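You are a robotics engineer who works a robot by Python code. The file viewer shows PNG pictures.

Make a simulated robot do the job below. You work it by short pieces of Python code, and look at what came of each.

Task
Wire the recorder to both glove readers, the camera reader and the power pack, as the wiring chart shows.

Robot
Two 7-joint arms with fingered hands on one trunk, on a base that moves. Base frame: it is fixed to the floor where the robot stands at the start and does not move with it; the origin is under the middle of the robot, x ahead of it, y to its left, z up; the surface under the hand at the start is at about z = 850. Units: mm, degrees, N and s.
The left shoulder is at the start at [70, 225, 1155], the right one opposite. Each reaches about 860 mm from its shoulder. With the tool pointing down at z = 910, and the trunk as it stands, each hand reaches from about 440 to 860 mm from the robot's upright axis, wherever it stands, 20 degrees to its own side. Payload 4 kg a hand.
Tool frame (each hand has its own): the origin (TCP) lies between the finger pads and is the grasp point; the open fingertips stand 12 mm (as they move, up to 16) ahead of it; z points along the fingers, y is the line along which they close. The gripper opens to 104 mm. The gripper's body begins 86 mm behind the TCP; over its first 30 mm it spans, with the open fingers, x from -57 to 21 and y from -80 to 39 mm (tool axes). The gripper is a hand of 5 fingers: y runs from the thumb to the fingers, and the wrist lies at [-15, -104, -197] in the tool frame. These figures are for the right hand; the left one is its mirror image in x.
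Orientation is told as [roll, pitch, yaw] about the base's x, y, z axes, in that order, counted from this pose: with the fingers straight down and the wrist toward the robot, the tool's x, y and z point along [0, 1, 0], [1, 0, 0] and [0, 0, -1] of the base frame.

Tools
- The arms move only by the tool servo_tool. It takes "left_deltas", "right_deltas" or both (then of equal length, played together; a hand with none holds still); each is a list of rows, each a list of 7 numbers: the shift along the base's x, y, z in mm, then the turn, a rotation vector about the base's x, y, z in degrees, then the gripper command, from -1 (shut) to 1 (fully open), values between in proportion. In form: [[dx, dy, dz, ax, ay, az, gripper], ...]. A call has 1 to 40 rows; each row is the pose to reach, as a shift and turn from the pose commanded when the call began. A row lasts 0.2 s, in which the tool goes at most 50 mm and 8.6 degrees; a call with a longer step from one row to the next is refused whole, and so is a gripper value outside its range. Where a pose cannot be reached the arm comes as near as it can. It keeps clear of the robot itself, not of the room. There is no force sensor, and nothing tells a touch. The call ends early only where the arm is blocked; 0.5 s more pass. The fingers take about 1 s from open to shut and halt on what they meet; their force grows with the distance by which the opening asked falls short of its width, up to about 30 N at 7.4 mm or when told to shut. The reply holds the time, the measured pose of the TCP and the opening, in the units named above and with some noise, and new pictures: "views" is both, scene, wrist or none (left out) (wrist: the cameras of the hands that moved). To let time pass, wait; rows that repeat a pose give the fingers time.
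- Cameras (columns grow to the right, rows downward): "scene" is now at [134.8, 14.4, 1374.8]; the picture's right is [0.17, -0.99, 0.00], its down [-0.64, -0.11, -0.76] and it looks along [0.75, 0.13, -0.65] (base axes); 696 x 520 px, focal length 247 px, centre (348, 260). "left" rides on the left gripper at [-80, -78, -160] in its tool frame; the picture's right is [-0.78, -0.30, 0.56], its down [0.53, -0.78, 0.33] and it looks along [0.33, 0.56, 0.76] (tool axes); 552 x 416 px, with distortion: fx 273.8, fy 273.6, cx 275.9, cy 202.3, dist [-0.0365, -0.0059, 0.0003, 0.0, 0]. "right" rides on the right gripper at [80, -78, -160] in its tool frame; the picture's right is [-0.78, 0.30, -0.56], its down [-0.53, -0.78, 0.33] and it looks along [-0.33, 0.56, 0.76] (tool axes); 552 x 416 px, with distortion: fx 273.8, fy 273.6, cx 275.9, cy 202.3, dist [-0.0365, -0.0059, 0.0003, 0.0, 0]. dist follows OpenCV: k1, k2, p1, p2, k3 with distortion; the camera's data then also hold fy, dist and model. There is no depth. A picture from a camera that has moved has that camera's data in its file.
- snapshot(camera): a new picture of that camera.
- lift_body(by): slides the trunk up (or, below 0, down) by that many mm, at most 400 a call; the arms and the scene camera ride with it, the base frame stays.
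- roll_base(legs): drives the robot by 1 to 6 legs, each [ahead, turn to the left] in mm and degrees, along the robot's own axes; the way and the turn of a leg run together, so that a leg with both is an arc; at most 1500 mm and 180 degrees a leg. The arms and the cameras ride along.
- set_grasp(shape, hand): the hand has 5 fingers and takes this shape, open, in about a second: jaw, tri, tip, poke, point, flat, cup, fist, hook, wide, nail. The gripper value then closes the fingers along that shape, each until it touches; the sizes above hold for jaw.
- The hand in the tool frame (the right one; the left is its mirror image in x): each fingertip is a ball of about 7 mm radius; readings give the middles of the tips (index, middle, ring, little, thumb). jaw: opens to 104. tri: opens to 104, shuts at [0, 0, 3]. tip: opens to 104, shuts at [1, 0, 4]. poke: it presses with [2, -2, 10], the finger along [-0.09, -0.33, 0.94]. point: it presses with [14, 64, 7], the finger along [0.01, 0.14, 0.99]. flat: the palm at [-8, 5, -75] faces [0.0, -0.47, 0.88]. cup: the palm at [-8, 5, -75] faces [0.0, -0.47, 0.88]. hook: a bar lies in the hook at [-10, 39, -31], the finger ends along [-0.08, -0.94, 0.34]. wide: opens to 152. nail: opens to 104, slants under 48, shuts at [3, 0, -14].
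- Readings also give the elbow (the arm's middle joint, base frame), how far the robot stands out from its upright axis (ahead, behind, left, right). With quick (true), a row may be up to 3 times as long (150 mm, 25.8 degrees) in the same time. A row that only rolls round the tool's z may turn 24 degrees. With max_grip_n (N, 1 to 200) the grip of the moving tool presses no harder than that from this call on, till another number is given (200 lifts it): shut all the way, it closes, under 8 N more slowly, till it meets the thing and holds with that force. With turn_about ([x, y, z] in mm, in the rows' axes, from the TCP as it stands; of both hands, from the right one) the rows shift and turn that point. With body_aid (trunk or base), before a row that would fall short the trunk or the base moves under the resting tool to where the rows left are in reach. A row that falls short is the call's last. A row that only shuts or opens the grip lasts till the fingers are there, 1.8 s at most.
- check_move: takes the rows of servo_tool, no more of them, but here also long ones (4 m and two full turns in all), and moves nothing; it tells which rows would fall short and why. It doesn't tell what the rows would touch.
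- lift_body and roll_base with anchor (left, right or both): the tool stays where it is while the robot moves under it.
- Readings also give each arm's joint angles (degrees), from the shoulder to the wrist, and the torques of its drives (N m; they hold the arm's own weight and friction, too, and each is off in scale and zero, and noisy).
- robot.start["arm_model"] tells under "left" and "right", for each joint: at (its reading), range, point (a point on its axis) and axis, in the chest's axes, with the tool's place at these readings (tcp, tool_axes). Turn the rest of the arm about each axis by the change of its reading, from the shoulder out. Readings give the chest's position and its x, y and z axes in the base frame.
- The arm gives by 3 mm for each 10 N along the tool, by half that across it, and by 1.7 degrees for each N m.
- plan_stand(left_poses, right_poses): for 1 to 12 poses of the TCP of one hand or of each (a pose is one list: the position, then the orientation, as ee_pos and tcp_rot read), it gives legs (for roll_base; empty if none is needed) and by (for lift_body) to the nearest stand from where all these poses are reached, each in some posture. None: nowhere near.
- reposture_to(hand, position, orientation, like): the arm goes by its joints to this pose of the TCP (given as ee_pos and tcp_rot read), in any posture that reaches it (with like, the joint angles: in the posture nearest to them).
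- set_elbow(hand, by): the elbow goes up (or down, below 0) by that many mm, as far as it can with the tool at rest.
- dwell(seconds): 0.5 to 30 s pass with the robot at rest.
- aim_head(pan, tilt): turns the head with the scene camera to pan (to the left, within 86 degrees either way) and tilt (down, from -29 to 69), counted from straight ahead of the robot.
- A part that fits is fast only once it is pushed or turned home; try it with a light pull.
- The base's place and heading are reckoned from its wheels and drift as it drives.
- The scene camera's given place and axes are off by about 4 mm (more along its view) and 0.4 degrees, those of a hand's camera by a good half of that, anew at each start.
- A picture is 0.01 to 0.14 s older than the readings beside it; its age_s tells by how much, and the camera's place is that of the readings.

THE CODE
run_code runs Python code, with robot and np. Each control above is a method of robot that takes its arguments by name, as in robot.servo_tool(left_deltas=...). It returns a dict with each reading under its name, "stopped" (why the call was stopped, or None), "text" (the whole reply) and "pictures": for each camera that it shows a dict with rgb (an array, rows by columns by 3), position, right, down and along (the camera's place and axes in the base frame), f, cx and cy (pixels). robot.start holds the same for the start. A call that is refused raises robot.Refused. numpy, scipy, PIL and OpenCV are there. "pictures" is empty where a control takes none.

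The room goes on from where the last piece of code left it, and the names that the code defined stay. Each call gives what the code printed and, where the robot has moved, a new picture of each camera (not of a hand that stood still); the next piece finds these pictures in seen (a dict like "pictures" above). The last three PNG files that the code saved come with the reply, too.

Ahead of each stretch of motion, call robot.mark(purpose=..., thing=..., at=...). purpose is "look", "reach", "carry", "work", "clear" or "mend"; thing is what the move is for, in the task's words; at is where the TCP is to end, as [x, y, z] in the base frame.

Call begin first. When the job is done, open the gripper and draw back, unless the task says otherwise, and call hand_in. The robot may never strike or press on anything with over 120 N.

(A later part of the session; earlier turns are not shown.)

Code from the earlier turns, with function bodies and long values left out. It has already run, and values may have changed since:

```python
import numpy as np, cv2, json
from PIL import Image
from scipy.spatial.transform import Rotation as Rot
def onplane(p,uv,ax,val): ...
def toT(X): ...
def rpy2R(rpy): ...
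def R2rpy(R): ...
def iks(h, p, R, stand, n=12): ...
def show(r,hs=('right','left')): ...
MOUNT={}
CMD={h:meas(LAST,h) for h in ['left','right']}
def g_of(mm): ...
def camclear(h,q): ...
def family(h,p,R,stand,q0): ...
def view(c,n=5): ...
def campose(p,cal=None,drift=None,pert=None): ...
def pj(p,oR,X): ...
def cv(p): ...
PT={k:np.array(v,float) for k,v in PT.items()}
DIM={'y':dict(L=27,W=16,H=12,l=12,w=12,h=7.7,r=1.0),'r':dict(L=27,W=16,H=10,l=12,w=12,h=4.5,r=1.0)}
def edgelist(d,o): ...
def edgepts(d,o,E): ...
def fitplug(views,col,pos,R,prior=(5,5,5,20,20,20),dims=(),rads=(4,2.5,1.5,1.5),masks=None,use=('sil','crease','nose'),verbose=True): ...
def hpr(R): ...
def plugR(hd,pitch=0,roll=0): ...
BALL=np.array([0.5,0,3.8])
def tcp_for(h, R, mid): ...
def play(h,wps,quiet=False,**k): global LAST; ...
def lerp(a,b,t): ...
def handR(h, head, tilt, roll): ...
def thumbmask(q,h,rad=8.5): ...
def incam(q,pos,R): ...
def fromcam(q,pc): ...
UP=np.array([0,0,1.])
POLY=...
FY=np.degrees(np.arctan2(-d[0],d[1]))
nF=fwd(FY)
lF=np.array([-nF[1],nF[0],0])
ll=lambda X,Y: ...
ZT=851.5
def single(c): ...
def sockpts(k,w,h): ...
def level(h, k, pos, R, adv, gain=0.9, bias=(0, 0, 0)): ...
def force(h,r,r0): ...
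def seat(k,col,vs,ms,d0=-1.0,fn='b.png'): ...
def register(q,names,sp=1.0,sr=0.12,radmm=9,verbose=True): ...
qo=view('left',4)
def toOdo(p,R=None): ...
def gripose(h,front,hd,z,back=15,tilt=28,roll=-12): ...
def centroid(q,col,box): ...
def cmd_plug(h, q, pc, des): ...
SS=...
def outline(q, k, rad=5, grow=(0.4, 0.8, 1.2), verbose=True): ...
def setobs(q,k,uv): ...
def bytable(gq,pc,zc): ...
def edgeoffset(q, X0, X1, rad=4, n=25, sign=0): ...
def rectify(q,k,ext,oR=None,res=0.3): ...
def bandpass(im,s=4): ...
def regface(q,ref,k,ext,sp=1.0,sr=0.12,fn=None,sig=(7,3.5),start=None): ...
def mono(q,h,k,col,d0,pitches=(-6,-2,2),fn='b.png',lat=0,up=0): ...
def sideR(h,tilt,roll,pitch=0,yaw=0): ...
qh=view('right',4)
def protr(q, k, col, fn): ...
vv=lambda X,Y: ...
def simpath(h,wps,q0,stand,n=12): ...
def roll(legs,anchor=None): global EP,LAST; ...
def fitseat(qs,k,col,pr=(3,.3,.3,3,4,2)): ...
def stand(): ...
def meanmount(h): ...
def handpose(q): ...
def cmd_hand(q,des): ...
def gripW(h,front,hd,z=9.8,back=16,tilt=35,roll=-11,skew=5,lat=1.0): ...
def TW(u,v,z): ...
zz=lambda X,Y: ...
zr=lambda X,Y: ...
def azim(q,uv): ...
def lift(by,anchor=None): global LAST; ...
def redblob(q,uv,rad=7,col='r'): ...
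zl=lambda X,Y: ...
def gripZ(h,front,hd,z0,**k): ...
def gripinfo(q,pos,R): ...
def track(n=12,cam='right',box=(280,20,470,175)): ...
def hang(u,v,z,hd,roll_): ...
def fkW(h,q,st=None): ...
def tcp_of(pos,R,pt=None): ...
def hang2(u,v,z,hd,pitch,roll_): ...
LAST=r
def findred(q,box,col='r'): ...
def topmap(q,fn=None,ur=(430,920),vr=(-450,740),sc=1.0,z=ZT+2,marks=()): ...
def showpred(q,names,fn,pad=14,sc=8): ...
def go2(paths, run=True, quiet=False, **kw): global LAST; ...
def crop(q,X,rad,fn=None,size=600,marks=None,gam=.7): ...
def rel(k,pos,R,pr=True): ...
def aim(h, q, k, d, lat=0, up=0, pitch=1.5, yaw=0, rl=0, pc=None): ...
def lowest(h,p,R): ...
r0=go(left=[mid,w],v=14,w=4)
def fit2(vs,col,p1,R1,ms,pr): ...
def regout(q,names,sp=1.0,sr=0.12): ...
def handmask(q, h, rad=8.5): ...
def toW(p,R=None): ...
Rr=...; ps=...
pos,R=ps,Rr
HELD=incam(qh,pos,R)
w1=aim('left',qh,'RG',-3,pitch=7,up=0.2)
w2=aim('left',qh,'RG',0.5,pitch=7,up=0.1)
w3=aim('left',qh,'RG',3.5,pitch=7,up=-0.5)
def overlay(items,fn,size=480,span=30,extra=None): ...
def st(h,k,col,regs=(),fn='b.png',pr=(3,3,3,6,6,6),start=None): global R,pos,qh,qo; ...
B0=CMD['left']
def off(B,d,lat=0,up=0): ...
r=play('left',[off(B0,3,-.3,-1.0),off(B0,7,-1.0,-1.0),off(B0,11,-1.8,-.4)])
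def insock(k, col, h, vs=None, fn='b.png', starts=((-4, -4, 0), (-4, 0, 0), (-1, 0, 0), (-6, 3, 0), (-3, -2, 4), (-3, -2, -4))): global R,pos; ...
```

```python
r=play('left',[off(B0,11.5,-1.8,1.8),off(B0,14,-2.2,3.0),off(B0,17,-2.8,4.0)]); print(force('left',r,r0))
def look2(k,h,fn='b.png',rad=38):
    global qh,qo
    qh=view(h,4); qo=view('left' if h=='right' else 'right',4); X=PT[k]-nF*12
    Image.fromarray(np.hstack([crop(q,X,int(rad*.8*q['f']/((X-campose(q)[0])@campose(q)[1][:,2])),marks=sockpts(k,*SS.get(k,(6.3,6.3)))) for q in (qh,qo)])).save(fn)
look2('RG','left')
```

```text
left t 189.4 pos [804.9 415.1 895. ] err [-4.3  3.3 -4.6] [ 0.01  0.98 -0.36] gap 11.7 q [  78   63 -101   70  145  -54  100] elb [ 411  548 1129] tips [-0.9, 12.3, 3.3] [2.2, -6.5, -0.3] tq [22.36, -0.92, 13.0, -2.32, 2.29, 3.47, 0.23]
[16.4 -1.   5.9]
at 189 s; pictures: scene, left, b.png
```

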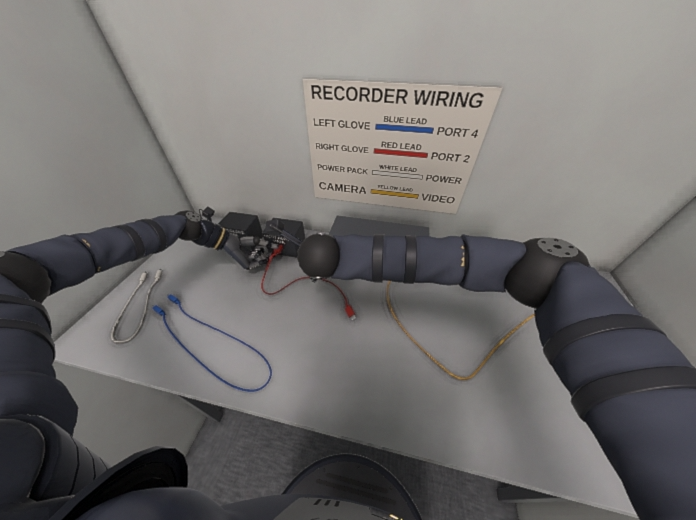

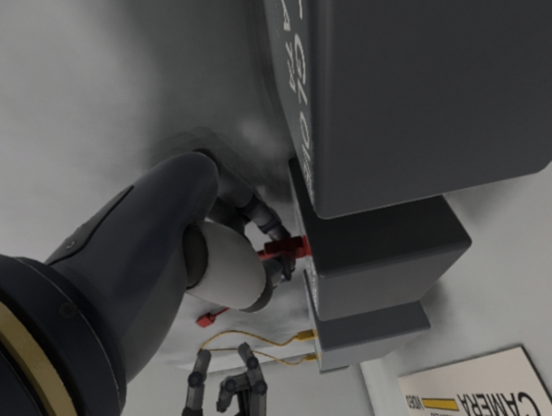

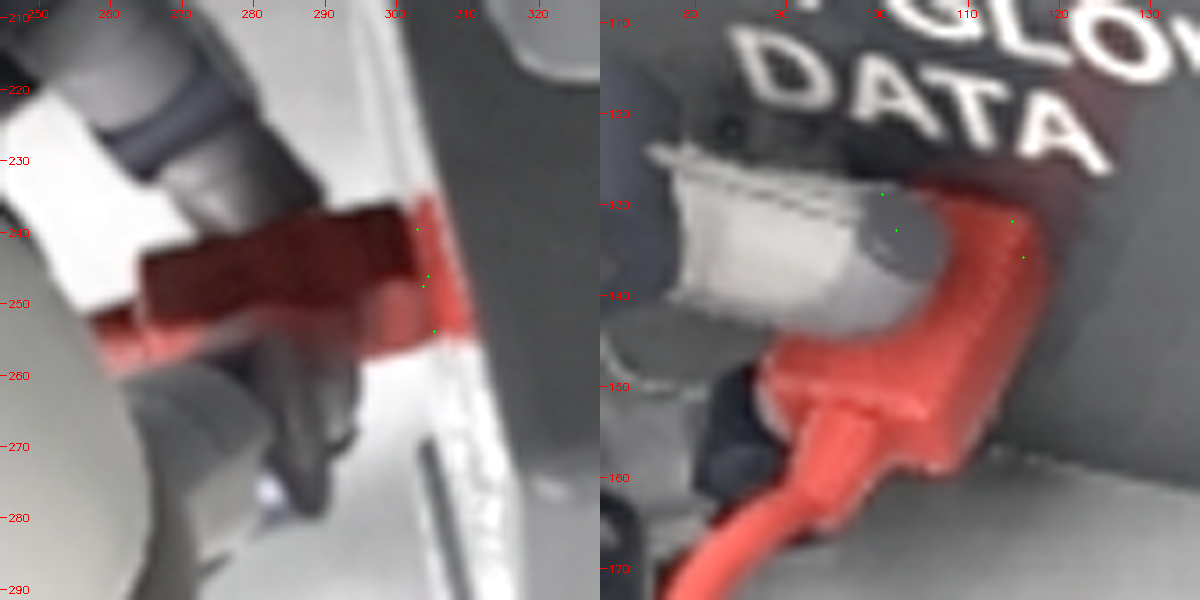

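```python
robot.mark(purpose='work',thing='light pull on the red plug',at=[float(x) for x in off(B0,0)[0]])
r=play('left',[off(B0,10,-1.5,1.0),off(B0,4,-.5,-1.2),off(B0,-0.5,0,-2.2)]); print(force('left',r,r0))
look2('RG','left')
```

```text
left t 190.5 pos [800.7 413.6 894.4] err [9.2 0.8 1. ] [-0.07  0.08  0.13] gap 11.2 q [  78   65 -100   72  145  -52  100] elb [ 400  551 1128] tips [-1.5, 10.8, 3.5] [0.0, -8.0, 1.1] tq [12.75, 3.15, 5.75, 1.38, 0.45, -1.2, -0.29]
[-7.8  0.8  1.8]
at 190 s; pictures: scene, right, left, b.png
```

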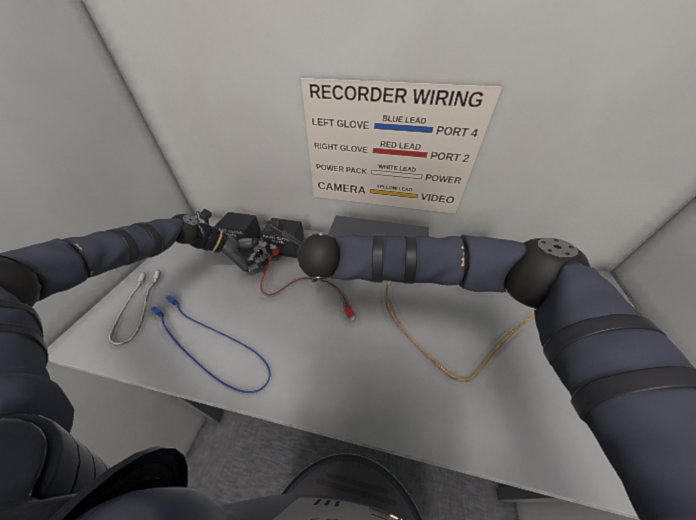

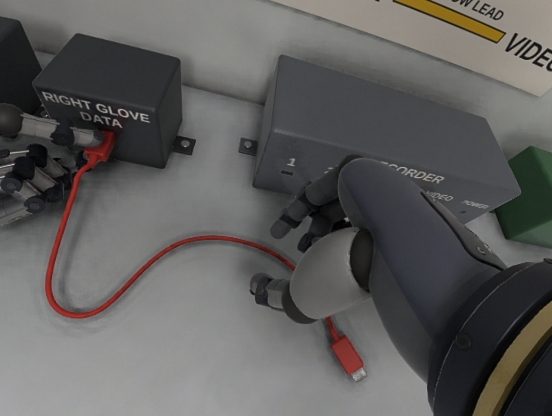

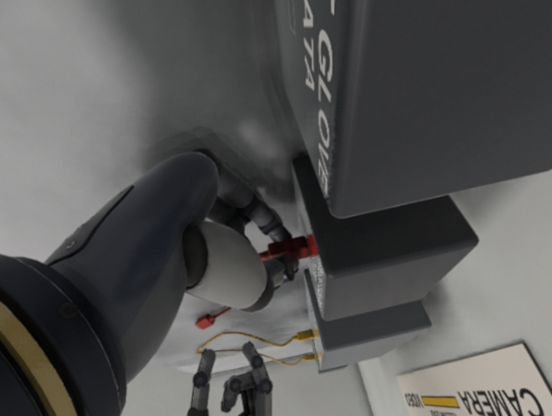

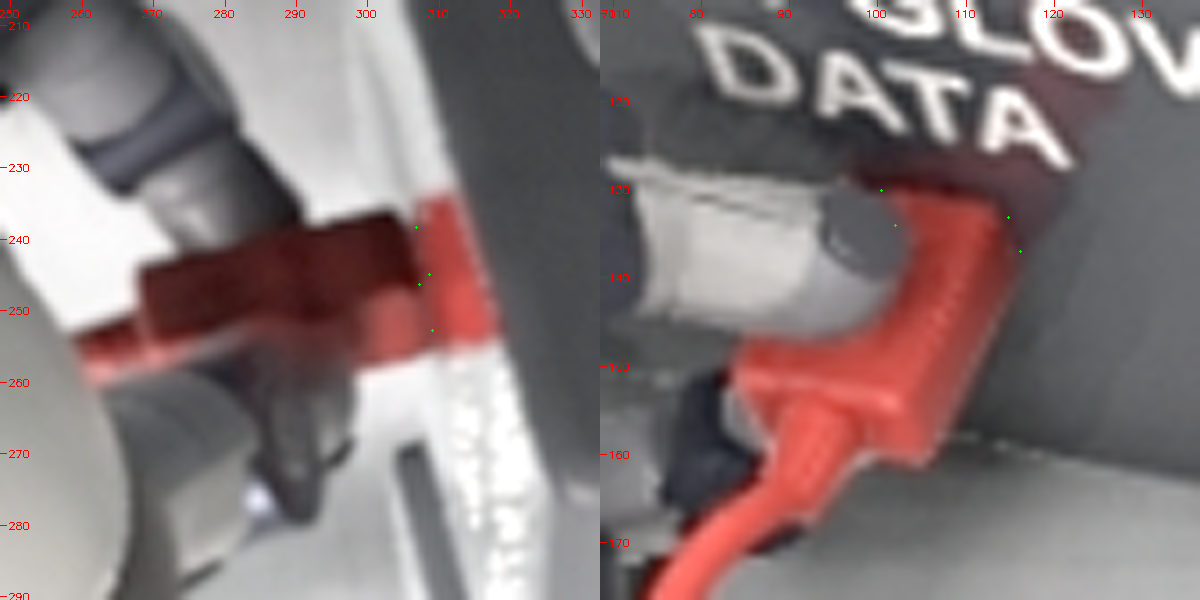

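```python
qs=view('scene',4)
a=onplane(cv(qo),(355,369),2,ZT+6); b=onplane(cv(qo),(337,337),2,ZT+8); hd=np.degrees(np.arctan2(*(a-b)[1::-1])); print(toT(a).round(),toT(b).round(),hd)
posA,RA,ED=fitplug([qo,qh],'r',np.r_[a[:2],ZT+5],plugR(hd,0,0),prior=(5,5,2,5,5,10))
print(toT(posA).round(1),hpr(RA).round(1))
overlay([(v,'r',posA,RA,e) for v,e in zip([qo,qh],ED)]+[(qs,'r',posA,RA)],'b.png',size=450,span=30)
topmap(qs,'a.png'); print(BALL if 'BALL' in globals() else '')
```

```text
[688.  64. 858.] [712.  81. 860.] -139.10421734954724
fit [677.56 137.54 862.63] hd/pitch/roll [-139.2    0.4   -9.7] n [65, 59] med 0.22 sd [0.2  0.19 0.29 1.37 0.95 0.84] {}
[688.2  66.  862.6] [-139.2    0.4   -9.7]
[0.5 0.  3.8]
at 190 s; pictures: b.png, a.png
```

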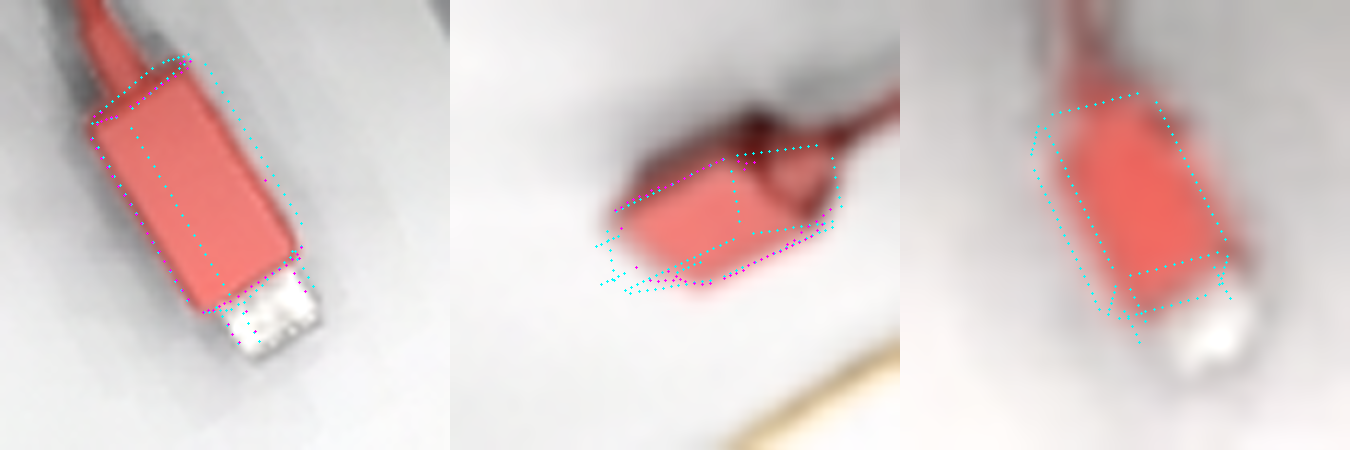

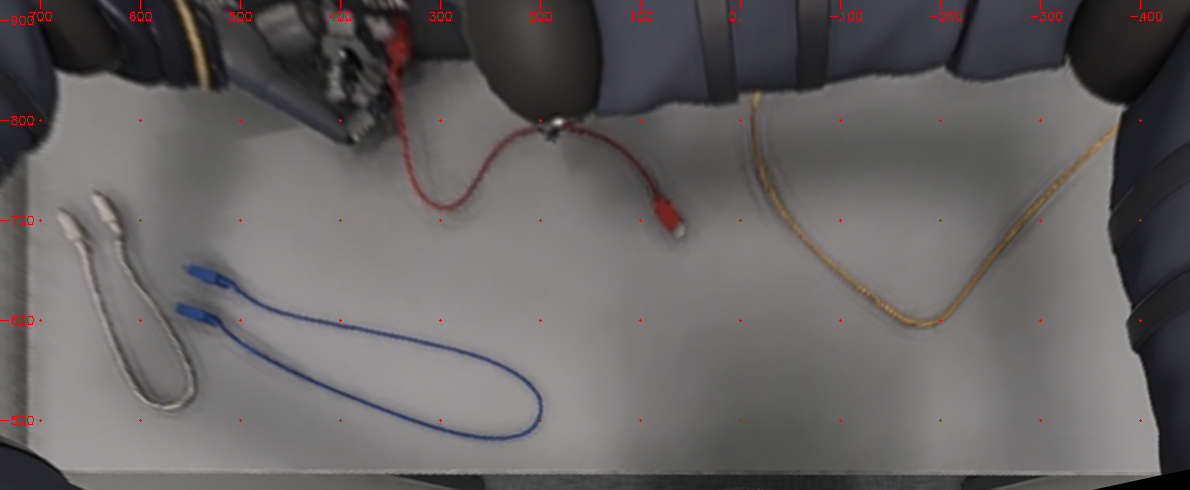

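```python
def score(vs,col,ps,Rr,ED):
    s_=0
    for q,ed in zip(vs,ED):
        if not ed: continue
        X,_,_=edgepts(DIM[col],Rr.T@(campose(q)[0]-ps),[e[0] for e in ed]); uv=pj(q,campose(q),X@Rr.T+ps)
        s_+=np.exp(-(((uv-np.array([e[1] for e in ed]))*np.array([e[2] for e in ed])).sum(1)/.5)**2).sum()
    return s_
res=[]
for rl in (-30,-20,-10,0,10,20,30):
    z=ZT+5*np.cos(np.radians(rl))+8.25*abs(np.sin(np.radians(rl)))
    f_=onplane(cv(qo),pj(qo,campose(qo),posA)[0],2,z)
    ps,Rr,ED=fitplug([qo,qh],'r',f_,plugR(-139,0,rl),prior=(3,3,.7,3,2,4),verbose=False,rads=(3,2,1.5,1.5)); res.append((score([qo,qh],'r',ps,Rr,ED),ps,Rr,ED)); print(rl,round(res[-1][0]),toT(ps).round(1),hpr(Rr).round(1))
_,posA,RA,ED=max(res,key=lambda x:x[0])
overlay([(v,'r',posA,RA,e) for v,e in zip([qo,qh],ED)]+[(qs,'r',posA,RA)],'b.png',size=450,span=30)
```

```text
-30 85 [689.6  66.8 860.9] [-135.2    7.6  -28.4]
-20 79 [688.2  66.  862.6] [-139.2    0.3  -10.2]
-10 80 [688.2  65.9 862.6] [-139.2    0.4  -10. ]
0 109 [688.1  65.1 859.6] [-138.1    0.1   22.5]
10 109 [688.1  65.1 859.6] [-138.1    0.2   22.6]
20 109 [688.2  65.1 859.6] [-138.     0.2   22.2]
30 126 [688.2  64.9 859.5] [-138.4    0.2   27.4]
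at 190 s; pictures: b.png
```

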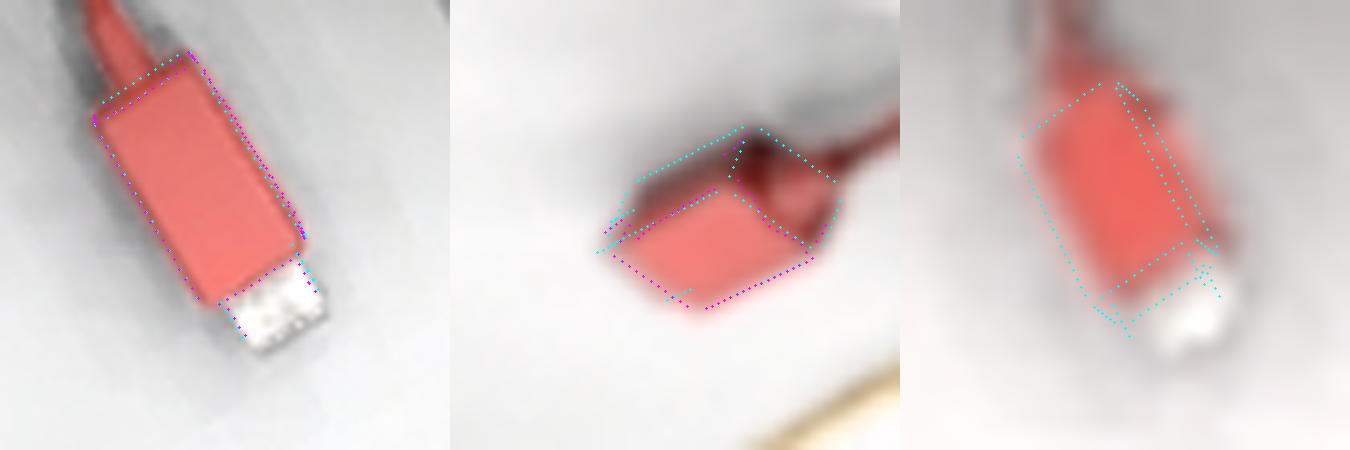

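```python
SPH=np.array([(0,-20,0,9),(0,-32,-25,12),(0,-45,-55,18),(-5,-45,-90,28),(0,20,2,9),(3,32,-25,11),(8,30,-60,15),(-15,15,-45,22),(-38,12,-55,22),(-15,5,-90,35),(-40,0,-95,25),(-15,-25,-120,38),(-15,-60,-150,42),(-15,-104,-197,52),(80,-78,-160,22),(45,-72,-155,12)],float)
def spheres(h,p,R,elb=None):
    S=SPH.copy(); S[:,:3]=(S[:,:3]*([1,1,1] if h=='right' else [-1,1,1]))@R.T+p
    if elb is not None: S=np.vstack([S]+[np.r_[S[13,:3]+(elb-S[13,:3])*t,48+20*t*t] for t in np.linspace(.15,1,7)])
    return S
def gapS(A,B): return (np.linalg.norm(A[:,None,:3]-B[None,:,:3],axis=2)-A[:,None,3]-B[None,:,3]).min()
def los(c,X,S):
    d=X-c; t=np.clip((S[:,:3]-c)@d/(d@d),0,1); return (np.linalg.norm(c+t[:,None]*d-S[:,:3],axis=1)-S[:,3]).min()
def obs2(h,tgt,others,see,az=(50,90),el=(12,40),N=40000,gap=25,top=5,zmin=30,ref=None,wref=.5):
    rg=np.random.default_rng(0); sg=1 if h=='left' else -1; out=[]
    for i in range(N):
        R=sideR(h,rg.uniform(-20,50),rg.uniform(0,95),rg.uniform(-10,40),rg.uniform(-30,30))
        d=rg.uniform(200,380); a=np.radians(rg.uniform(*az)); e=np.radians(rg.uniform(*el))
        c=tgt+d*(np.cos(e)*(-nF*np.cos(a)+sg*lF*np.sin(a))+UP*np.sin(e)); p=c-R@MOUNT[h][0]
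        C=R@MOUNT[h][1]; cc_=(see-c)@C
        if cc_[:,2].min()<50: continue
        uv=cc_[:,:2]/cc_[:,2:]*274+[276,202]
        if uv[:,0].min()<50 or uv[:,0].max()>500 or uv[:,1].min()<40 or uv[:,1].max()>375: continue
        if max(cv2.pointPolygonTest(POLY[h],tuple(map(float,u)),True) for u in uv)>-20: continue
        S=spheres(h,p,R)
        if (S[:,2]-S[:,3]).min()<ZT+zmin: continue
        dn=(S[:,:3]-tgt)@nF+S[:,3]
        if ((dn>-50)&(S[:,2]-S[:,3]<ZT+105)).any() or dn.max()>80: continue
        g=min(gapS(S,O) for O in others)
        if g<gap or min(los(c,X,others[0]) for X in see[:1])<1: continue
        out.append((d+1.0*np.degrees(e)+(0 if ref is None else wref*np.degrees(Rot.from_matrix(R@ref.T).magnitude())),p,R,uv,np.degrees(a),np.degrees(e),d,g))
    out.sort(key=lambda x:x[0])
    for o in out[:top]: print(toT(o[1]).round(),np.round(R2rpy(o[2])) if 'R2rpy' in globals() else '',o[3].round().tolist(),np.round(o[4:]))
    return out[:top]
hdA=hpr(RA)[0]
pg,Rg=gripW('left',posA,hdA,z=9.3,back=15,tilt=35,roll=-11,skew=0,lat=0)
tp=np.array([[0,19,4.4],[0,-19,2.7]]); print('balls above table',((tp@Rg.T+pg)[:,2]-ZT).round(1))
Ri=handR('left',FY,35,-3); pi_=tcp_for('left',Ri,PT['p2']-nF*15+UP*1)
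q0=LAST['left_joint angles']
hov=(pg-Rg[:,2]*25+UP*45,Rg)
print(simpath('left',[toOdo(CMD['left'][0]-CMD['left'][1][:,2]*40+UP*60,CMD['left'][1]),toOdo(*hov),toOdo(pg,Rg),toOdo(pi_-nF*70,Ri),toOdo(pi_,Ri)],q0,stand()))
for s in iks('left',*toOdo(pi_,Ri),stand(),n=20): print(round(s[0]),s[1].round(),toT(s[2]).round(),camclear('left',s[1]))
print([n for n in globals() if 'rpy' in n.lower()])
```

```text
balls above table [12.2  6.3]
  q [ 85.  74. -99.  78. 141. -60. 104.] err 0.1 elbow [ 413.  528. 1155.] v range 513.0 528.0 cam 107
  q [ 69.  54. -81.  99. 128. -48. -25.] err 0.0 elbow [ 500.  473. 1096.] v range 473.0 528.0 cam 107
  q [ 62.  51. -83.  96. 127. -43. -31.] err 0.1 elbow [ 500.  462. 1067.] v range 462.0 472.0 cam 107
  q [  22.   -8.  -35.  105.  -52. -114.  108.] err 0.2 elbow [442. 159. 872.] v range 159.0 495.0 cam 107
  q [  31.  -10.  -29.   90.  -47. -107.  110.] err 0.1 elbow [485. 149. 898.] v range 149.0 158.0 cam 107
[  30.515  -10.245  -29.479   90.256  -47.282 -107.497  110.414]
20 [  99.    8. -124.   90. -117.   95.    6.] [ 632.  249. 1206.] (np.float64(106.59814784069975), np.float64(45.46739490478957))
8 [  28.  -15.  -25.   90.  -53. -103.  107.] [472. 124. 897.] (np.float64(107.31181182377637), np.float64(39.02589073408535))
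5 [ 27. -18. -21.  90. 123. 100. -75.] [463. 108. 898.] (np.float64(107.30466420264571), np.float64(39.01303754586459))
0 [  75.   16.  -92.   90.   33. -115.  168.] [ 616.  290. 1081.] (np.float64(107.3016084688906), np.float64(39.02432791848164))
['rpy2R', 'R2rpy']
at 190 s; pictures: none, as the robot has not moved
```

```python
st0=stand()
for tilt in (35,20):
  for dz,dh in ((0,0),(120,0),(0,-20),(100,-20)):
    s_=(st0[0],st0[1],st0[2]+dh,st0[3]+dz); Ri=handR('left',FY,tilt,-3); pi_=tcp_for('left',Ri,PT['p2']-nF*15+UP*1)
    sol=[s for s in iks('left',*toOdo(pi_,Ri),s_,n=14) if s[1][5]>0 and s[1][0]>50]
    if not sol: print(tilt,dz,dh,'none'); continue
    f=family('left',*toOdo(pi_,Ri),s_,sol[0][1]); print('tilt',tilt,'dz',dz,'dh',dh)
    for q,e in f[::max(1,len(f)//5)]+f[-1:]:
        qq=q.copy(); qq[4]+=180;qq[5]*=-1;qq[6]+=180; print('    ',qq.round(),toT(e).round(),round(camclear('left',q)[0]))
```

```text
tilt 35 dz 0 dh 0
     [  74.   16.  -92.   90.   33. -115.  168.] [ 615.  290. 1081.] 107
     [  82.   15. -102.   90.   43. -110.  175.] [ 625.  285. 1119.] 107
     [  90.   12. -113.   90.   53. -104.  181.] [ 631.  272. 1163.] 107
     [  99.    8. -124.   90.   63.  -95.  186.] [ 632.  249. 1206.] 107
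     [ 106.    2. -135.   90.   72.  -86.  190.] [ 627.  217. 1245.] 107
     [ 112.   -5. -145.   90.   82.  -76.  193.] [ 615.  177. 1277.] 107
     [ 113.   -7. -147.   90.   84.  -74.  193.] [ 612.  167. 1282.] 107
     [ 113.   -7. -147.   90.   84.  -74.  193.] [ 612.  167. 1282.] 107
tilt 35 dz 120 dh 0
     [  58.   12.  -89.   77.   17. -106.  167.] [ 583.  269. 1116.] 107
     [  66.   12. -101.   78.   28. -103.  175.] [ 602.  266. 1152.] 107
     [  74.   10. -112.   78.   39.  -98.  182.] [ 618.  255. 1188.] 107
     [  81.    6. -124.   77.   50.  -92.  188.] [ 629.  235. 1225.] 107
     [  87.    0. -135.   78.   61.  -85.  193.] [ 635.  206. 1259.] 106
     [  93.   -6. -146.   78.   71.  -76.  197.] [ 633.  171. 1288.] 107
     [  93.   -6. -146.   78.   71.  -76.  197.] [ 633.  171. 1288.] 107
tilt 35 dz 0 dh -20
     [  83.   43. -104.  110.   47. -115.  187.] [ 686.  294. 1133.] 104
     [  91.   41. -115.  110.   53. -110.  191.] [ 692.  282. 1165.] 103
     [ 101.   36. -127.  110.   60. -102.  196.] [ 696.  261. 1207.] 102
     [ 109.   30. -139.  110.   67.  -93.  201.] [ 695.  231. 1248.] 102
     [ 114.   24. -147.  110.   72.  -86.  204.] [ 690.  201. 1277.] 102
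     [ 114.   24. -147.  110.   72.  -86.  204.] [ 690.  201. 1277.] 102
tilt 35 dz 100 dh -20
     [  53.   40.  -81.  100.   21. -115.  176.] [ 645.  293. 1109.] 107
     [  57.   40.  -87.  100.   25. -114.  179.] [ 655.  291. 1125.] 106
     [  67.   40. -100.  100.   34. -110.  187.] [ 673.  283. 1160.] 105
     [  76.   38. -113.  100.   42. -105.  193.] [ 688.  268. 1195.] 103
     [  85.   34. -125.  100.   50.  -98.  199.] [ 700.  244. 1231.] 101
     [  93.   28. -138.  100.   58.  -91.  205.] [ 707.  213. 1267.] 100
     [  98.   21. -147.  100.   65.  -83.  209.] [ 708.  179. 1295.] 100
     [  98.   21. -147.  100.   65.  -83.  209.] [ 708.  179. 1295.] 100
20 0 0 none
tilt 20 dz 120 dh 0
     [  55.    8.  -74.   69.   16. -110.  147.] [ 577.  246. 1102.] 107
     [  59.    9.  -81.   69.   23. -108.  152.] [ 588.  251. 1119.] 107
     [  66.    9.  -92.   69.   35. -105.  158.] [ 604.  253. 1152.] 107
     [  73.    8. -104.   69.   47. -100.  164.] [ 618.  248. 1186.] 107
     [  80.    6. -116.   69.   59.  -93.  169.] [ 629.  234. 1221.] 107
     [  86.    2. -128.   69.   70.  -86.  172.] [ 634.  213. 1255.] 107
     [  92.   -4. -140.   69.   81.  -78.  175.] [ 634.  185. 1284.] 107
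     [  95.   -8. -147.   69.   88.  -73.  175.] [ 632.  165. 1299.] 107
     [  95.   -8. -147.   69.   88.  -73.  175.] [ 632.  165. 1299.] 107
tilt 20 dz 0 dh -20
     [  84.   43.  -99.  102.   58. -115.  173.] [ 688.  291. 1137.] 107
     [  92.   41. -110.  102.   64. -109.  177.] [ 692.  283. 1171.] 107
     [ 102.   37. -123.  102.   72. -101.  180.] [ 694.  265. 1212.] 107
     [ 110.   32. -136.  102.   79.  -92.  182.] [ 692.  240. 1252.] 107
     [ 117.   24. -147.  102.   86.  -82.  184.] [ 685.  204. 1289.] 107
     [ 117.   24. -147.  102.   86.  -82.  184.] [ 685.  204. 1289.] 107
20 100 -20 none
at 190 s; pictures: none, as the robot has not moved
```

```python
def fam_all(h,pose,s_,n=16,step=3):
    seen_=[]
    for s in iks(h,*pose,s_,n=n):
        if any(abs(s[1]-q).max()<25 for q in seen_): continue
        f=family(h,*pose,s_,s[1]); seen_+= [q for q,_ in f]; print('  family')
        for q,e in f[::step]+f[-1:]: print('     ',q.round(),toT(e).round(),round(camclear(h,q)[0]))
print('red pick'); fam_all('left',toOdo(pg,Rg),st0)
for nm,f_,hd in (('b1',TW(651,545,0),78),('b2',TW(612,555,0),80)):
    print(nm); fam_all('left',toOdo(*gripW('left',f_,hd)),st0)
```

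```text
red pick
  family
      [  21.    5.    2.   96.   66. -104.  -24.] [442. 248. 869.] 94
      [ 22.  15.  -7.  96.  75. -94. -21.] [441. 301. 879.] 100
      [ 35.  41. -41.  96. 101. -64. -20.] [462. 423. 963.] 107
      [ 61.  51. -80.  96. 126. -44. -30.] [ 498.  462. 1062.] 107
      [  86.   49. -116.   96.  158.  -33.  -52.] [ 533.  454. 1143.] 107
      [  89.   48. -120.   96.  164.  -32.  -57.] [ 538.  450. 1154.] 107
  family
      [  21.    2.    6.   96. -118.  107.  154.] [444. 230. 868.] 91
      [ 23.  22. -14.  96. -99.  87. 161.] [442. 334. 891.] 102
      [ 39.  44. -50.  96. -74.  59. 159.] [470. 437. 986.] 107
      [ 67.  51. -89.  96. -48.  41. 146.] [ 506.  463. 1081.] 107
      [  90.   47. -122.   96.  -14.   32.  121.] [ 540.  448. 1158.] 107
      [ 105.   36. -147.   96.   26.   34.   91.] [ 571.  404. 1222.] 106
      [ 105.   36. -147.   96.   26.   34.   91.] [ 571.  404. 1222.] 106
  family
      [ 105.  -23.  147.   96.  -76.  -92. -118.] [ 608.  100. 1231.] 65
      [ 105.  -23.  147.   96.  -76.  -92. -118.] [ 608.  100. 1231.] 65
  family
      [105. -23. 147.  96. 104.  92.  62.] [ 609.  100. 1231.] 65
      [105. -23. 147.  96. 104.  92.  62.] [ 609.  100. 1231.] 65
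  family
      [ 102.   40. -141.   96. -164.  -32.  -82.] [ 563.  418. 1207.] 107
      [ 105.   36. -147.   96. -154.  -34.  -89.] [ 571.  404. 1222.] 106
b1
  family
      [  30.    3.   26.   85.  -75. -115.  119.] [485. 244. 892.] 107
      [  48.  -16.   59.   85. -105.  -87.  119.] [551. 141. 960.] 107
      [  72.  -22.   96.   85. -135.  -65.  132.] [ 605.  115. 1071.] 107
      [  90.  -16.  122.   85. -164.  -55.  150.] [ 628.  144. 1156.] 107
      [  90.  -16.  122.   85. -164.  -55.  150.] [ 628.  144. 1156.] 107
  family
      [ 30.   3.  25.  85. 105. 115. -61.] [485. 245. 892.] 107
      [ 43. -13.  52.  85.  81.  92. -62.] [537. 156. 940.] 107
      [ 67. -22.  88.  85.  51.  68. -52.] [ 596.  114. 1048.] 107
      [ 90. -16. 122.  85.  16.  55. -30.] [ 628.  143. 1156.] 107
      [104.  -2. 147.  85. -20.  56.  -5.] [ 630.  216. 1231.] 107
      [104.  -2. 147.  85. -20.  56.  -5.] [ 630.  216. 1231.] 107
  family
      [  88.   57. -120.   85.   75. -115. -156.] [ 497.  484. 1153.] 93
      [ 104.   48. -147.   85.   90. -101. -154.] [ 529.  456. 1206.] 96
      [ 104.   48. -147.   85.   90. -101. -154.] [ 529.  456. 1206.] 96
  family
      [  88.   57. -120.   85. -105.  115.   24.] [ 497.  485. 1152.] 94
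      [ 104.   48. -147.   85.  -90.  101.   26.] [ 529.  456. 1206.] 96
      [ 104.   48. -147.   85.  -90.  101.   26.] [ 529.  456. 1206.] 96
b2
  family
      [  26.    3.   29.   91.  -76. -114.  116.] [465. 243. 880.] 107
      [  46.  -17.   61.   91. -104.  -85.  116.] [542. 138. 951.] 107
      [  72.  -22.   96.   91. -133.  -61.  129.] [ 603.  113. 1067.] 107
      [  91.  -15.  123.   91. -164.  -50.  150.] [ 629.  147. 1162.] 107
      [  91.  -15.  123.   91. -164.  -50.  150.] [ 629.  147. 1162.] 107
  family
      [ 26.   3.  28.  91. 105. 115. -64.] [464. 246. 879.] 107
      [ 40. -13.  53.  91.  83.  92. -66.] [524. 156. 927.] 107
      [ 66. -22.  88.  91.  55.  66. -56.] [ 591.  112. 1039.] 107
      [ 89. -17. 120.  91.  20.  51. -33.] [ 627.  141. 1151.] 107
      [105.  -2. 145.  91. -20.  51.  -4.] [ 629.  218. 1236.] 107
      [106.  -1. 147.  91. -23.  52.  -2.] [ 628.  226. 1241.] 107
  family
      [  91.   62. -124.   91.   76. -114. -153.] [ 471.  502. 1161.] 91
      [ 106.   55. -147.   91.   87. -103. -151.] [ 499.  480. 1206.] 93
  family
      [  91.   62. -123.   91. -104.  114.   27.] [ 471.  502. 1160.] 91
      [ 106.   55. -147.   91.  -93.  103.   29.] [ 499.  480. 1206.] 93
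  family
      [-66. 139.  11.  91. -79.  87.  28.] [ 541.  431. 1253.] 99
      [-65. 147.   2.  91. -71.  79.  26.] [ 563.  397. 1268.] 103
at 190 s; pictures: none, as the robot has not moved
```

```python
topmap(qs,'a.png',ur=(560,760),vr=(460,720),sc=4,z=ZT+8)
pB,RB=CMD['left']
back=off(B0,5,-.5,0)
w_out=(back[0]-RB[:,2]*42+UP*6,RB); w_up=(toOdo(TW(720,400,1060)),sideR('left',30,55,0,0))
hv=gripW('left',TW(651,545,0),80); hv=toOdo(hv[0]+UP*170+TW(0,-30,0),hv[1])
q1=simpath('left',[w_out,w_up],LAST['left_joint angles'],stand())
def extents(h,qa,qb,n=11):
    for t in np.linspace(0,1,n):
        q=qa+(qb-qa)*t; P,Q,pts=fkW(h,q); S=spheres(h,P,Q,pts[3]); T=np.array([toT(s[:3]) for s in S])
        print(round(t,1),'tcp',toT(P).round(),'umax',(T[:,0]+S[:,3]).max().round(),'v',(T[:,1]-S[:,3]).min().round(),(T[:,1]+S[:,3]).max().round(),'zmin',(T[:,2]-S[:,3]).min().round())
f=family('left',*hv,stand(),[104,48,-147,85,-90,101,26])
for q,e in f: print(q.round(),toT(e).round(),round(camclear('left',q)[0]))
```

```text
q [  78.   70. -100.   73.  145.  -56.   98.] err 0.0 elbow [ 430.  520. 1138.] v range 512.0 520.0 cam 107
  q [105.  92. -92. 108. 100. -76. 128.] err 0.0 elbow [ 312.  546. 1170.] v range 526.0 546.0 cam 107
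at 190 s; pictures: a.png
```

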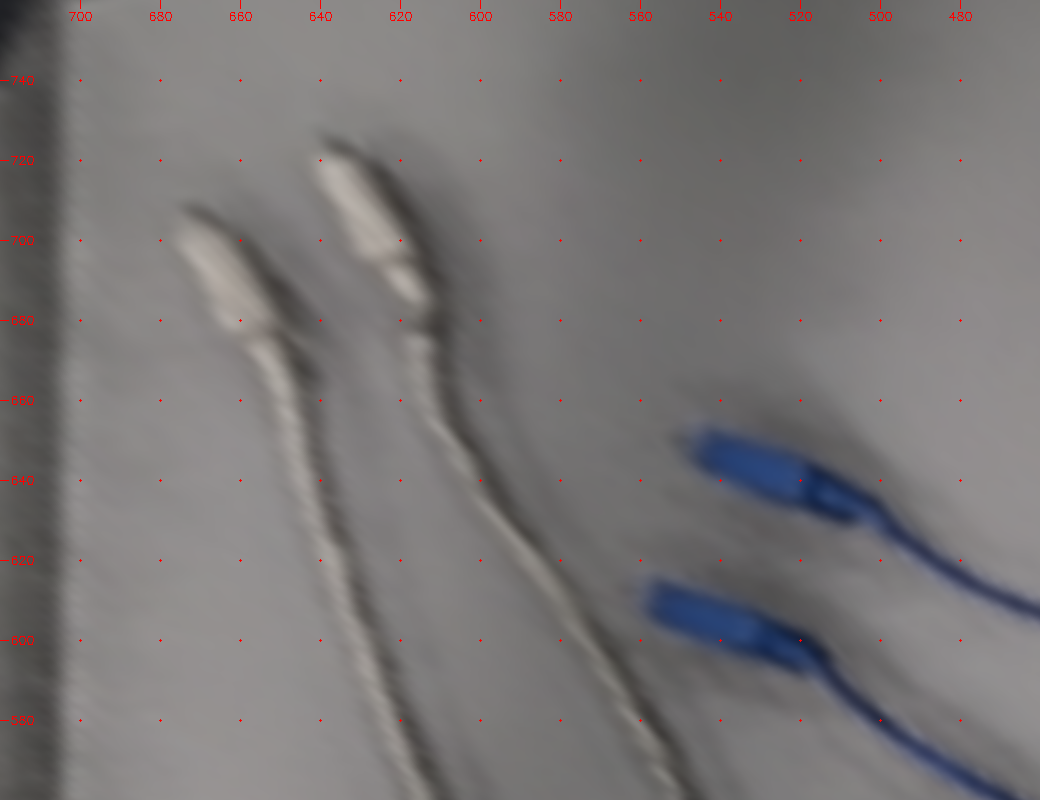

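```python
fb=TW(648,541,0); hb=79
for dz in (0,70,130):
    s_=(st0[0],st0[1],st0[2],st0[3]+dz)
    for up,hd,tl in ((0,hb,34),(70,hb,34),(120,hb-15,34),(170,hb-30,34),(170,hb-30,50)):
        p_,R_=gripW('left',fb,hd,tilt=tl); f=family('left',*toOdo(p_+UP*up,R_),s_,[104,48,-147,85,-90,101,26])
        print(dz,up,hd,tl,[ (q.round().astype(int).tolist(),int(e[2])) for q,e in (f[:1]+f[-1:])])
```

```text
0 0 79 34 [([89, 57, -120, 85, -104, 115, 24], 1153), ([104, 48, -147, 85, -89, 102, 26], 1206)]
0 70 79 34 [([109, 56, -137, 90, -94, 115, 23], 1219), ([115, 52, -147, 90, -89, 110, 24], 1241)]
0 120 64 34 [([126, 59, -147, 105, -102, 115, 15], 1257), ([126, 59, -147, 105, -102, 115, 15], 1257)]
0 170 49 34 []
0 170 49 50 []
70 0 79 34 [([67, 54, -99, 76, -115, 115, 22], 1153), ([92, 44, -145, 76, -88, 95, 26], 1232)]
70 70 79 34 [([89, 57, -120, 85, -104, 115, 24], 1223), ([104, 48, -147, 85, -89, 102, 26], 1276)]
70 120 64 34 [([106, 62, -133, 101, -109, 114, 18], 1270), ([115, 57, -147, 101, -103, 107, 21], 1302)]
70 170 49 34 [([123, 69, -143, 115, -120, 115, 6], 1293), ([126, 68, -147, 115, -118, 113, 8], 1303)]
70 170 49 50 []
130 0 79 34 [([49, 48, -78, 66, -131, 115, 16], 1147), ([83, 38, -147, 66, -85, 88, 25], 1249)]
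130 70 79 34 [([70, 55, -103, 78, -113, 115, 23], 1224), ([94, 44, -146, 78, -89, 95, 26], 1299)]
130 120 64 34 [([82, 63, -112, 96, -119, 115, 18], 1267), ([105, 53, -147, 96, -103, 99, 24], 1335)]
130 170 49 34 [([95, 72, -120, 111, -129, 115, 7], 1297), ([115, 64, -147, 111, -120, 106, 14], 1347)]
130 170 49 50 [([99, 67, -135, 116, -138, 115, 25], 1304), ([108, 63, -147, 116, -132, 111, 30], 1330)]
at 190 s; pictures: none, as the robot has not moved
```

```python
s_=(st0[0],st0[1],st0[2],st0[3]+130)
def extents(h,qa,qb,s_,n=11):
    for t in np.linspace(0,1,n):
        q=qa+(qb-qa)*t; P,Q,pts=fkW(h,q,s_); S=spheres(h,P,Q,pts[3]); T=np.array([toT(s[:3]) for s in S])
        print(round(t,1),'tcp',toT(P).round(),'umax',(T[:,0]+S[:,3]).max().round(),'v',(T[:,1]-S[:,3]).min().round(),(T[:,1]+S[:,3]).max().round(),'zmin',(T[:,2]-S[:,3]).min().round(),'cam',round(camclear(h,q)[0]))
w_up=(w_out[0]-nF*70+UP*30,sideR('left',30,75,0,0))
qa=simpath('left',[w_out,w_up],LAST['left_joint angles'],stand())
p_,R_=gripW('left',fb,hb-10,tilt=34); HOV=toOdo(p_+UP*110,R_); f=family('left',*HOV,s_,[104,48,-147,85,-90,101,26]); qb=f[len(f)//2][0]; print(qa.round(),qb.round())
extents('left',qa,qb,s_)
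# the elbow-in family keeps the present wrist side
f2=family('left',*HOV,s_,[72,-22,96,85,-135,-65,132])
for q,e in f2: print(q.round(),toT(e).round())
```

```text
q [  78.   70. -100.   73.  145.  -56.   98.] err 0.0 elbow [ 430.  520. 1138.] v range 512.0 520.0 cam 107
  q [  86.   87. -102.  100.  121.  -47.  112.] err 0.2 elbow [ 339.  544. 1161.] v range 524.0 544.0 cam 107
[  86.   87. -102.  100.  121.  -47.  112.] [  95.   56. -133.   91. -106.  106.   24.]
0.0 tcp [ 746.  364. 1065.] umax 758.0 v 350.0 612.0 zmin 1029.0 cam 107
0.1 tcp [ 792.  390. 1052.] umax 809.0 v 369.0 610.0 zmin 1021.0 cam 107
0.2 tcp [ 828.  387. 1062.] umax 853.0 v 366.0 607.0 zmin 1036.0 cam 107
0.3 tcp [ 843.  353. 1076.] umax 873.0 v 337.0 602.0 zmin 1062.0 cam 107
0.4 tcp [ 829.  301. 1074.] umax 857.0 v 288.0 597.0 zmin 1054.0 cam 107
0.5 tcp [ 786.  256. 1047.] umax 827.0 v 232.0 591.0 zmin 1026.0 cam 107
0.6 tcp [724. 242. 999.] umax 768.0 v 211.0 585.0 zmin 983.0 cam 105
0.7 tcp [663. 276. 948.] umax 750.0 v 237.0 577.0 zmin 937.0 cam 100
0.8 tcp [622. 351. 917.] umax 756.0 v 292.0 569.0 zmin 905.0 cam 96
0.9 tcp [614. 447. 923.] umax 761.0 v 326.0 560.0 zmin 912.0 cam 95
1.0 tcp [638. 531. 974.] umax 766.0 v 316.0 550.0 zmin 961.0 cam 96
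[  81.  -23.  112.   91. -149.  -47.  136.] [ 613.  107. 1241.]
[  82.  -22.  114.   91. -151.  -46.  138.] [ 614.  109. 1247.]
[  88.  -19.  123.   91. -164.  -44.  147.] [ 623.  125. 1278.]
at 190 s; pictures: none, as the robot has not moved
```

```python
robot.mark(purpose='work',thing='red plug home in the right glove reader',at=[float(x) for x in off(B0,12)[0]])
r=play('left',[off(B0,7,-1,0.3),off(B0,13,-2,2.3),off(B0,13,-2,2.3),off(B0,5.5,-.5,-.3)]); print(force('left',r,r0))
pB,RB=CMD['left']
robot.mark(purpose='clear',thing='red plug',at=[float(x) for x in w_up[0]])
r=play('left',[(pB,RB,g_of(24))],quiet=True)
w_out=(pB-RB[:,2]*42+UP*6,RB,g_of(26)); w_up=(w_out[0]-nF*70+UP*30,sideR('left',30,75,0,0),g_of(30))
po4=PT['p4']-106*nF-160*lF+37*UP
r=go2({'left':([w_out,w_up],0,dict(v=24)),'right':([toOdo(po4-nF*10+UP*5,rpy2R([20,0,-8]))+(None,)],0,dict(v=42))})
```

```text
left t 191.8 pos [801.4 414.3 893.5] err [ 3.9  1.4 -1.8] [ 0.    0.47 -0.07] gap 11.1 q [  77   64 -100   72  144  -53  100] elb [ 399  551 1129] tips [-1.5, 10.8, 3.5] [0.6, -8.7, 1.8] tq [15.35, 1.4, 8.52, 0.77, 1.23, 0.22, -0.13]
[ 0.1 -0.9  3.3]
left t 195.4 pos [710.  442.2 935.9] err [5.9 1.8 1. ] [-0.01  0.05  0.17] gap 29.8 q [ 83  86 -98  99 121 -47 112] elb [ 345.  544. 1159.]
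right t 195.4 pos [753.6 -51.7 934. ] err [ 2.7 -0.2  0. ] [0.03 0.2  0.08] gap 26.6 q [  88   51  -99  127 -138   68  -72] elb [ 533. -479. 1157.]
at 195 s; pictures: scene, right, left
```

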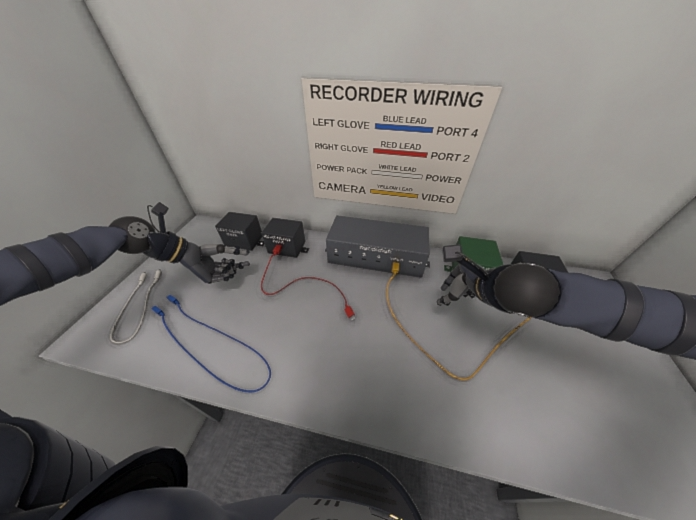

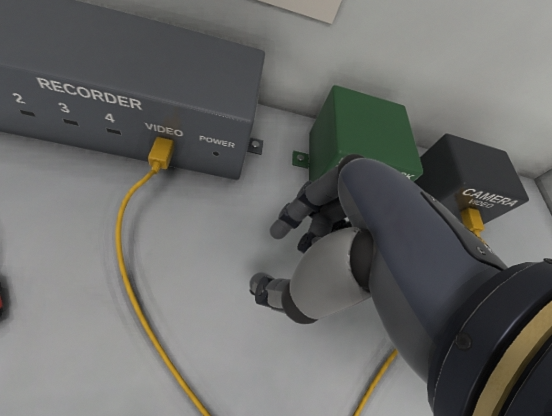

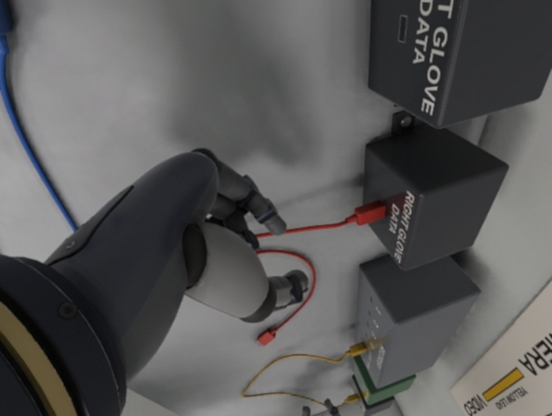

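```python
ql=view('left',6); qr=view('right',6); qs=view('scene',6)
QL_LG=ql; QR_P4=qr
uLG=outline(ql,'LG',rad=7)
it=fitseat([ql],'RG','r',pr=(3,.5,.5,3,4,2))
overlay(it,'b.png',size=600,span=30)
Image.fromarray(np.hstack([crop(ql,PT['LG'],30,marks=sockpts('LG',12.8,5.3)),crop(qs,PT['LG'],14)])).save('a.png')
for k in ('p2','p3','p4','pow'): outline(qr,k,rad=3)
```

```text
LG pred [405.88  27.9 ] shift [-3.7   0.65] score 22.2 g 0.4
front [-1.04  0.16 -0.45] tip [ 7.45  0.57 -0.22] yaw/pitch/roll [ 2.7 -1.5 -2.4]
p2 pred [ 25.68 112.32] shift [1.4  0.45] score 13.3 g 0.8
p3 pred [ 68.82 121.44] shift [1.5  0.35] score 15.8 g 0.8
p4 pred [111.95 130.73] shift [1.35 0.35] score 15.9 g 0.4
pow pred [214.2  153.17] shift [1.25 0.15] score 17.2 g 0.4
at 195 s; pictures: b.png, a.png
```

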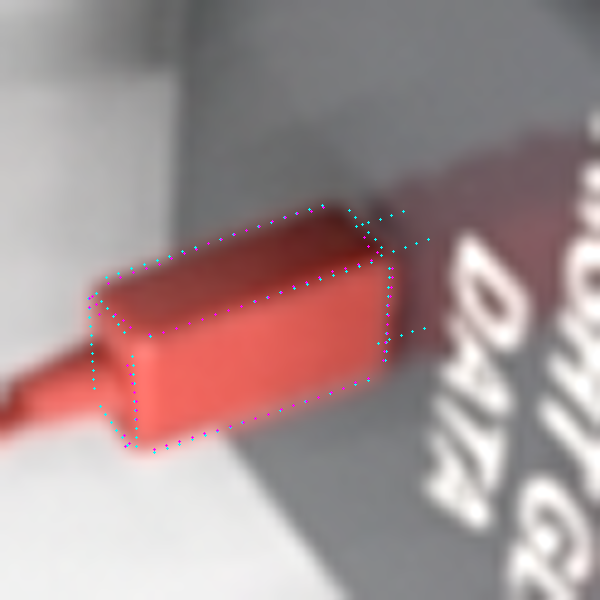

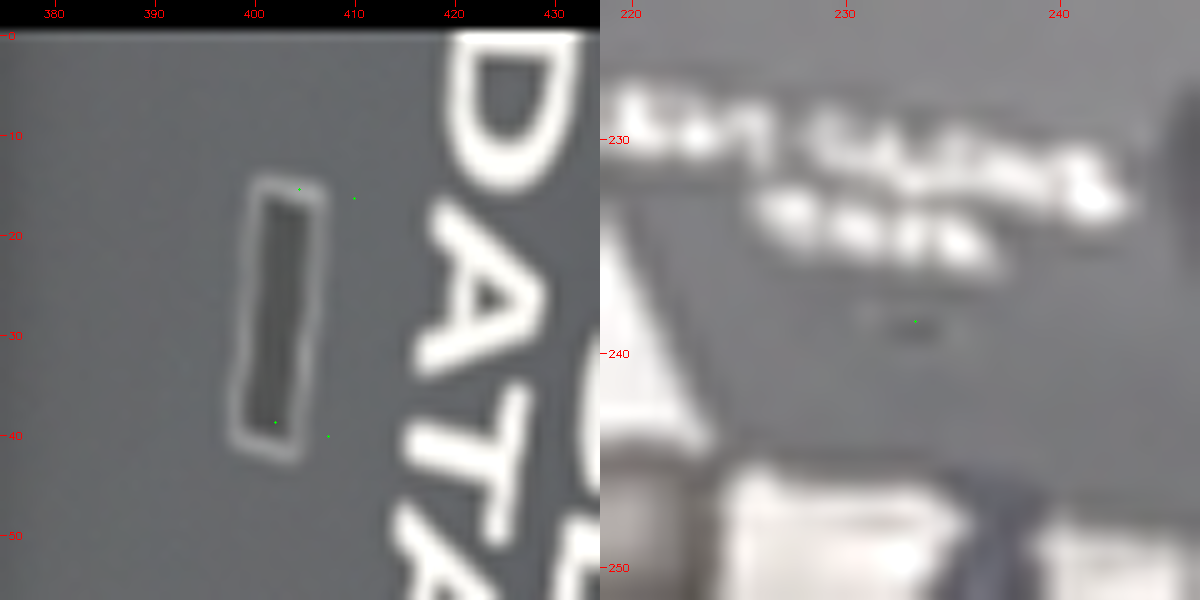

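```python
setobs(ql,'LG',uLG)
for k in ('p2','p3','p4','pow'): setobs(qr,k,outline(qr,k,rad=3,verbose=False))
p_,R_=gripW('left',fb,hb-8,tilt=34); HOV=toOdo(p_+UP*115,R_)
robot.mark(purpose='reach',thing='blue lead',at=[float(x) for x in HOV[0]])
r=lift(130)
f=family('left',*HOV,stand(),[104,48,-147,85,-90,101,26]); qb=f[2*len(f)//3][0]; print(qb.round())
try:
    r=robot.reposture_to(hand='left',position=[float(x) for x in HOV[0]],orientation=[float(x) for x in R2rpy(HOV[1])],like=[float(x) for x in qb]); LAST=r; show(r); CMD['left']=HOV
except robot.Refused as e: print('refused',e)
```

```text
t 197.4 stopped None base [237.4, 11.2, 6.7] chest [235.1, 14.7, 1293.0]
right [753.9, -51.6, 1063.7] [19.9, 0.1, -7.7] gap 26.6 q [88.4, 51.6, -98.1, 126.8, -136.6, 69.0, -72.9] elb [576.2, -419.1, 1288.2] 
   tips [[-0.1, 21.6, 4.6], [-8.7, -3.4, -46.7], [-25.0, -7.1, -54.4], [-36.8, -8.2, -62.1], [0.0, -22.1, 3.1]] tq [14.49, 1.04, 6.74, 2.37, -0.57, -0.18, -0.23]
left [709.5, 440.8, 1065.3] [-29.8, 75.1, 96.3] gap 29.8 q [88.3, 85.7, -103.1, 98.9, 121.6, -47.3, 112.2] elb [284.9, 572.3, 1287.1] 
   tips [[0.5, 21.8, 4.3], [7.9, -4.4, -46.9], [25.7, -7.4, -56.1], [36.1, -9.1, -60.9], [-0.1, -21.5, 3.3]] tq [9.67, 0.49, 7.7, 0.33, 0.37, 0.37, -0.02]
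[  96.   55. -133.   90. -103.  107.   24.]
t 202.9 stopped None base [237.4, 11.2, 6.7] chest [235.0, 15.0, 1300.1]
right [753.8, -51.8, 1064.0] [20.0, 0.1, -7.8] gap 26.6 q [87.1, 51.5, -97.9, 126.6, -137.7, 68.8, -72.8] elb [576.1, -419.5, 1285.5] 
   tips [[-0.1, 21.6, 4.6], [-8.7, -3.4, -46.7], [-25.0, -7.1, -54.4], [-36.8, -8.2, -62.1], [0.0, -22.1, 3.1]] tq [14.24, 0.38, 6.43, 2.15, -0.6, -0.28, -0.21]
left [579.4, 594.2, 980.2] [-34.0, -11.0, 166.0] gap 29.9 q [95.5, 54.7, -133.5, 89.4, -103.5, 106.2, 23.9] elb [448.8, 530.2, 1300.6] 
   tips [[0.5, 21.8, 4.3], [7.9, -4.4, -46.9], [25.7, -7.4, -56.1], [36.1, -9.1, -60.9], [-0.1, -21.5, 3.3]] tq [14.39, -1.28, 4.46, -0.95, -0.34, 1.04, -0.04]
at 203 s; pictures: scene, right, left
```

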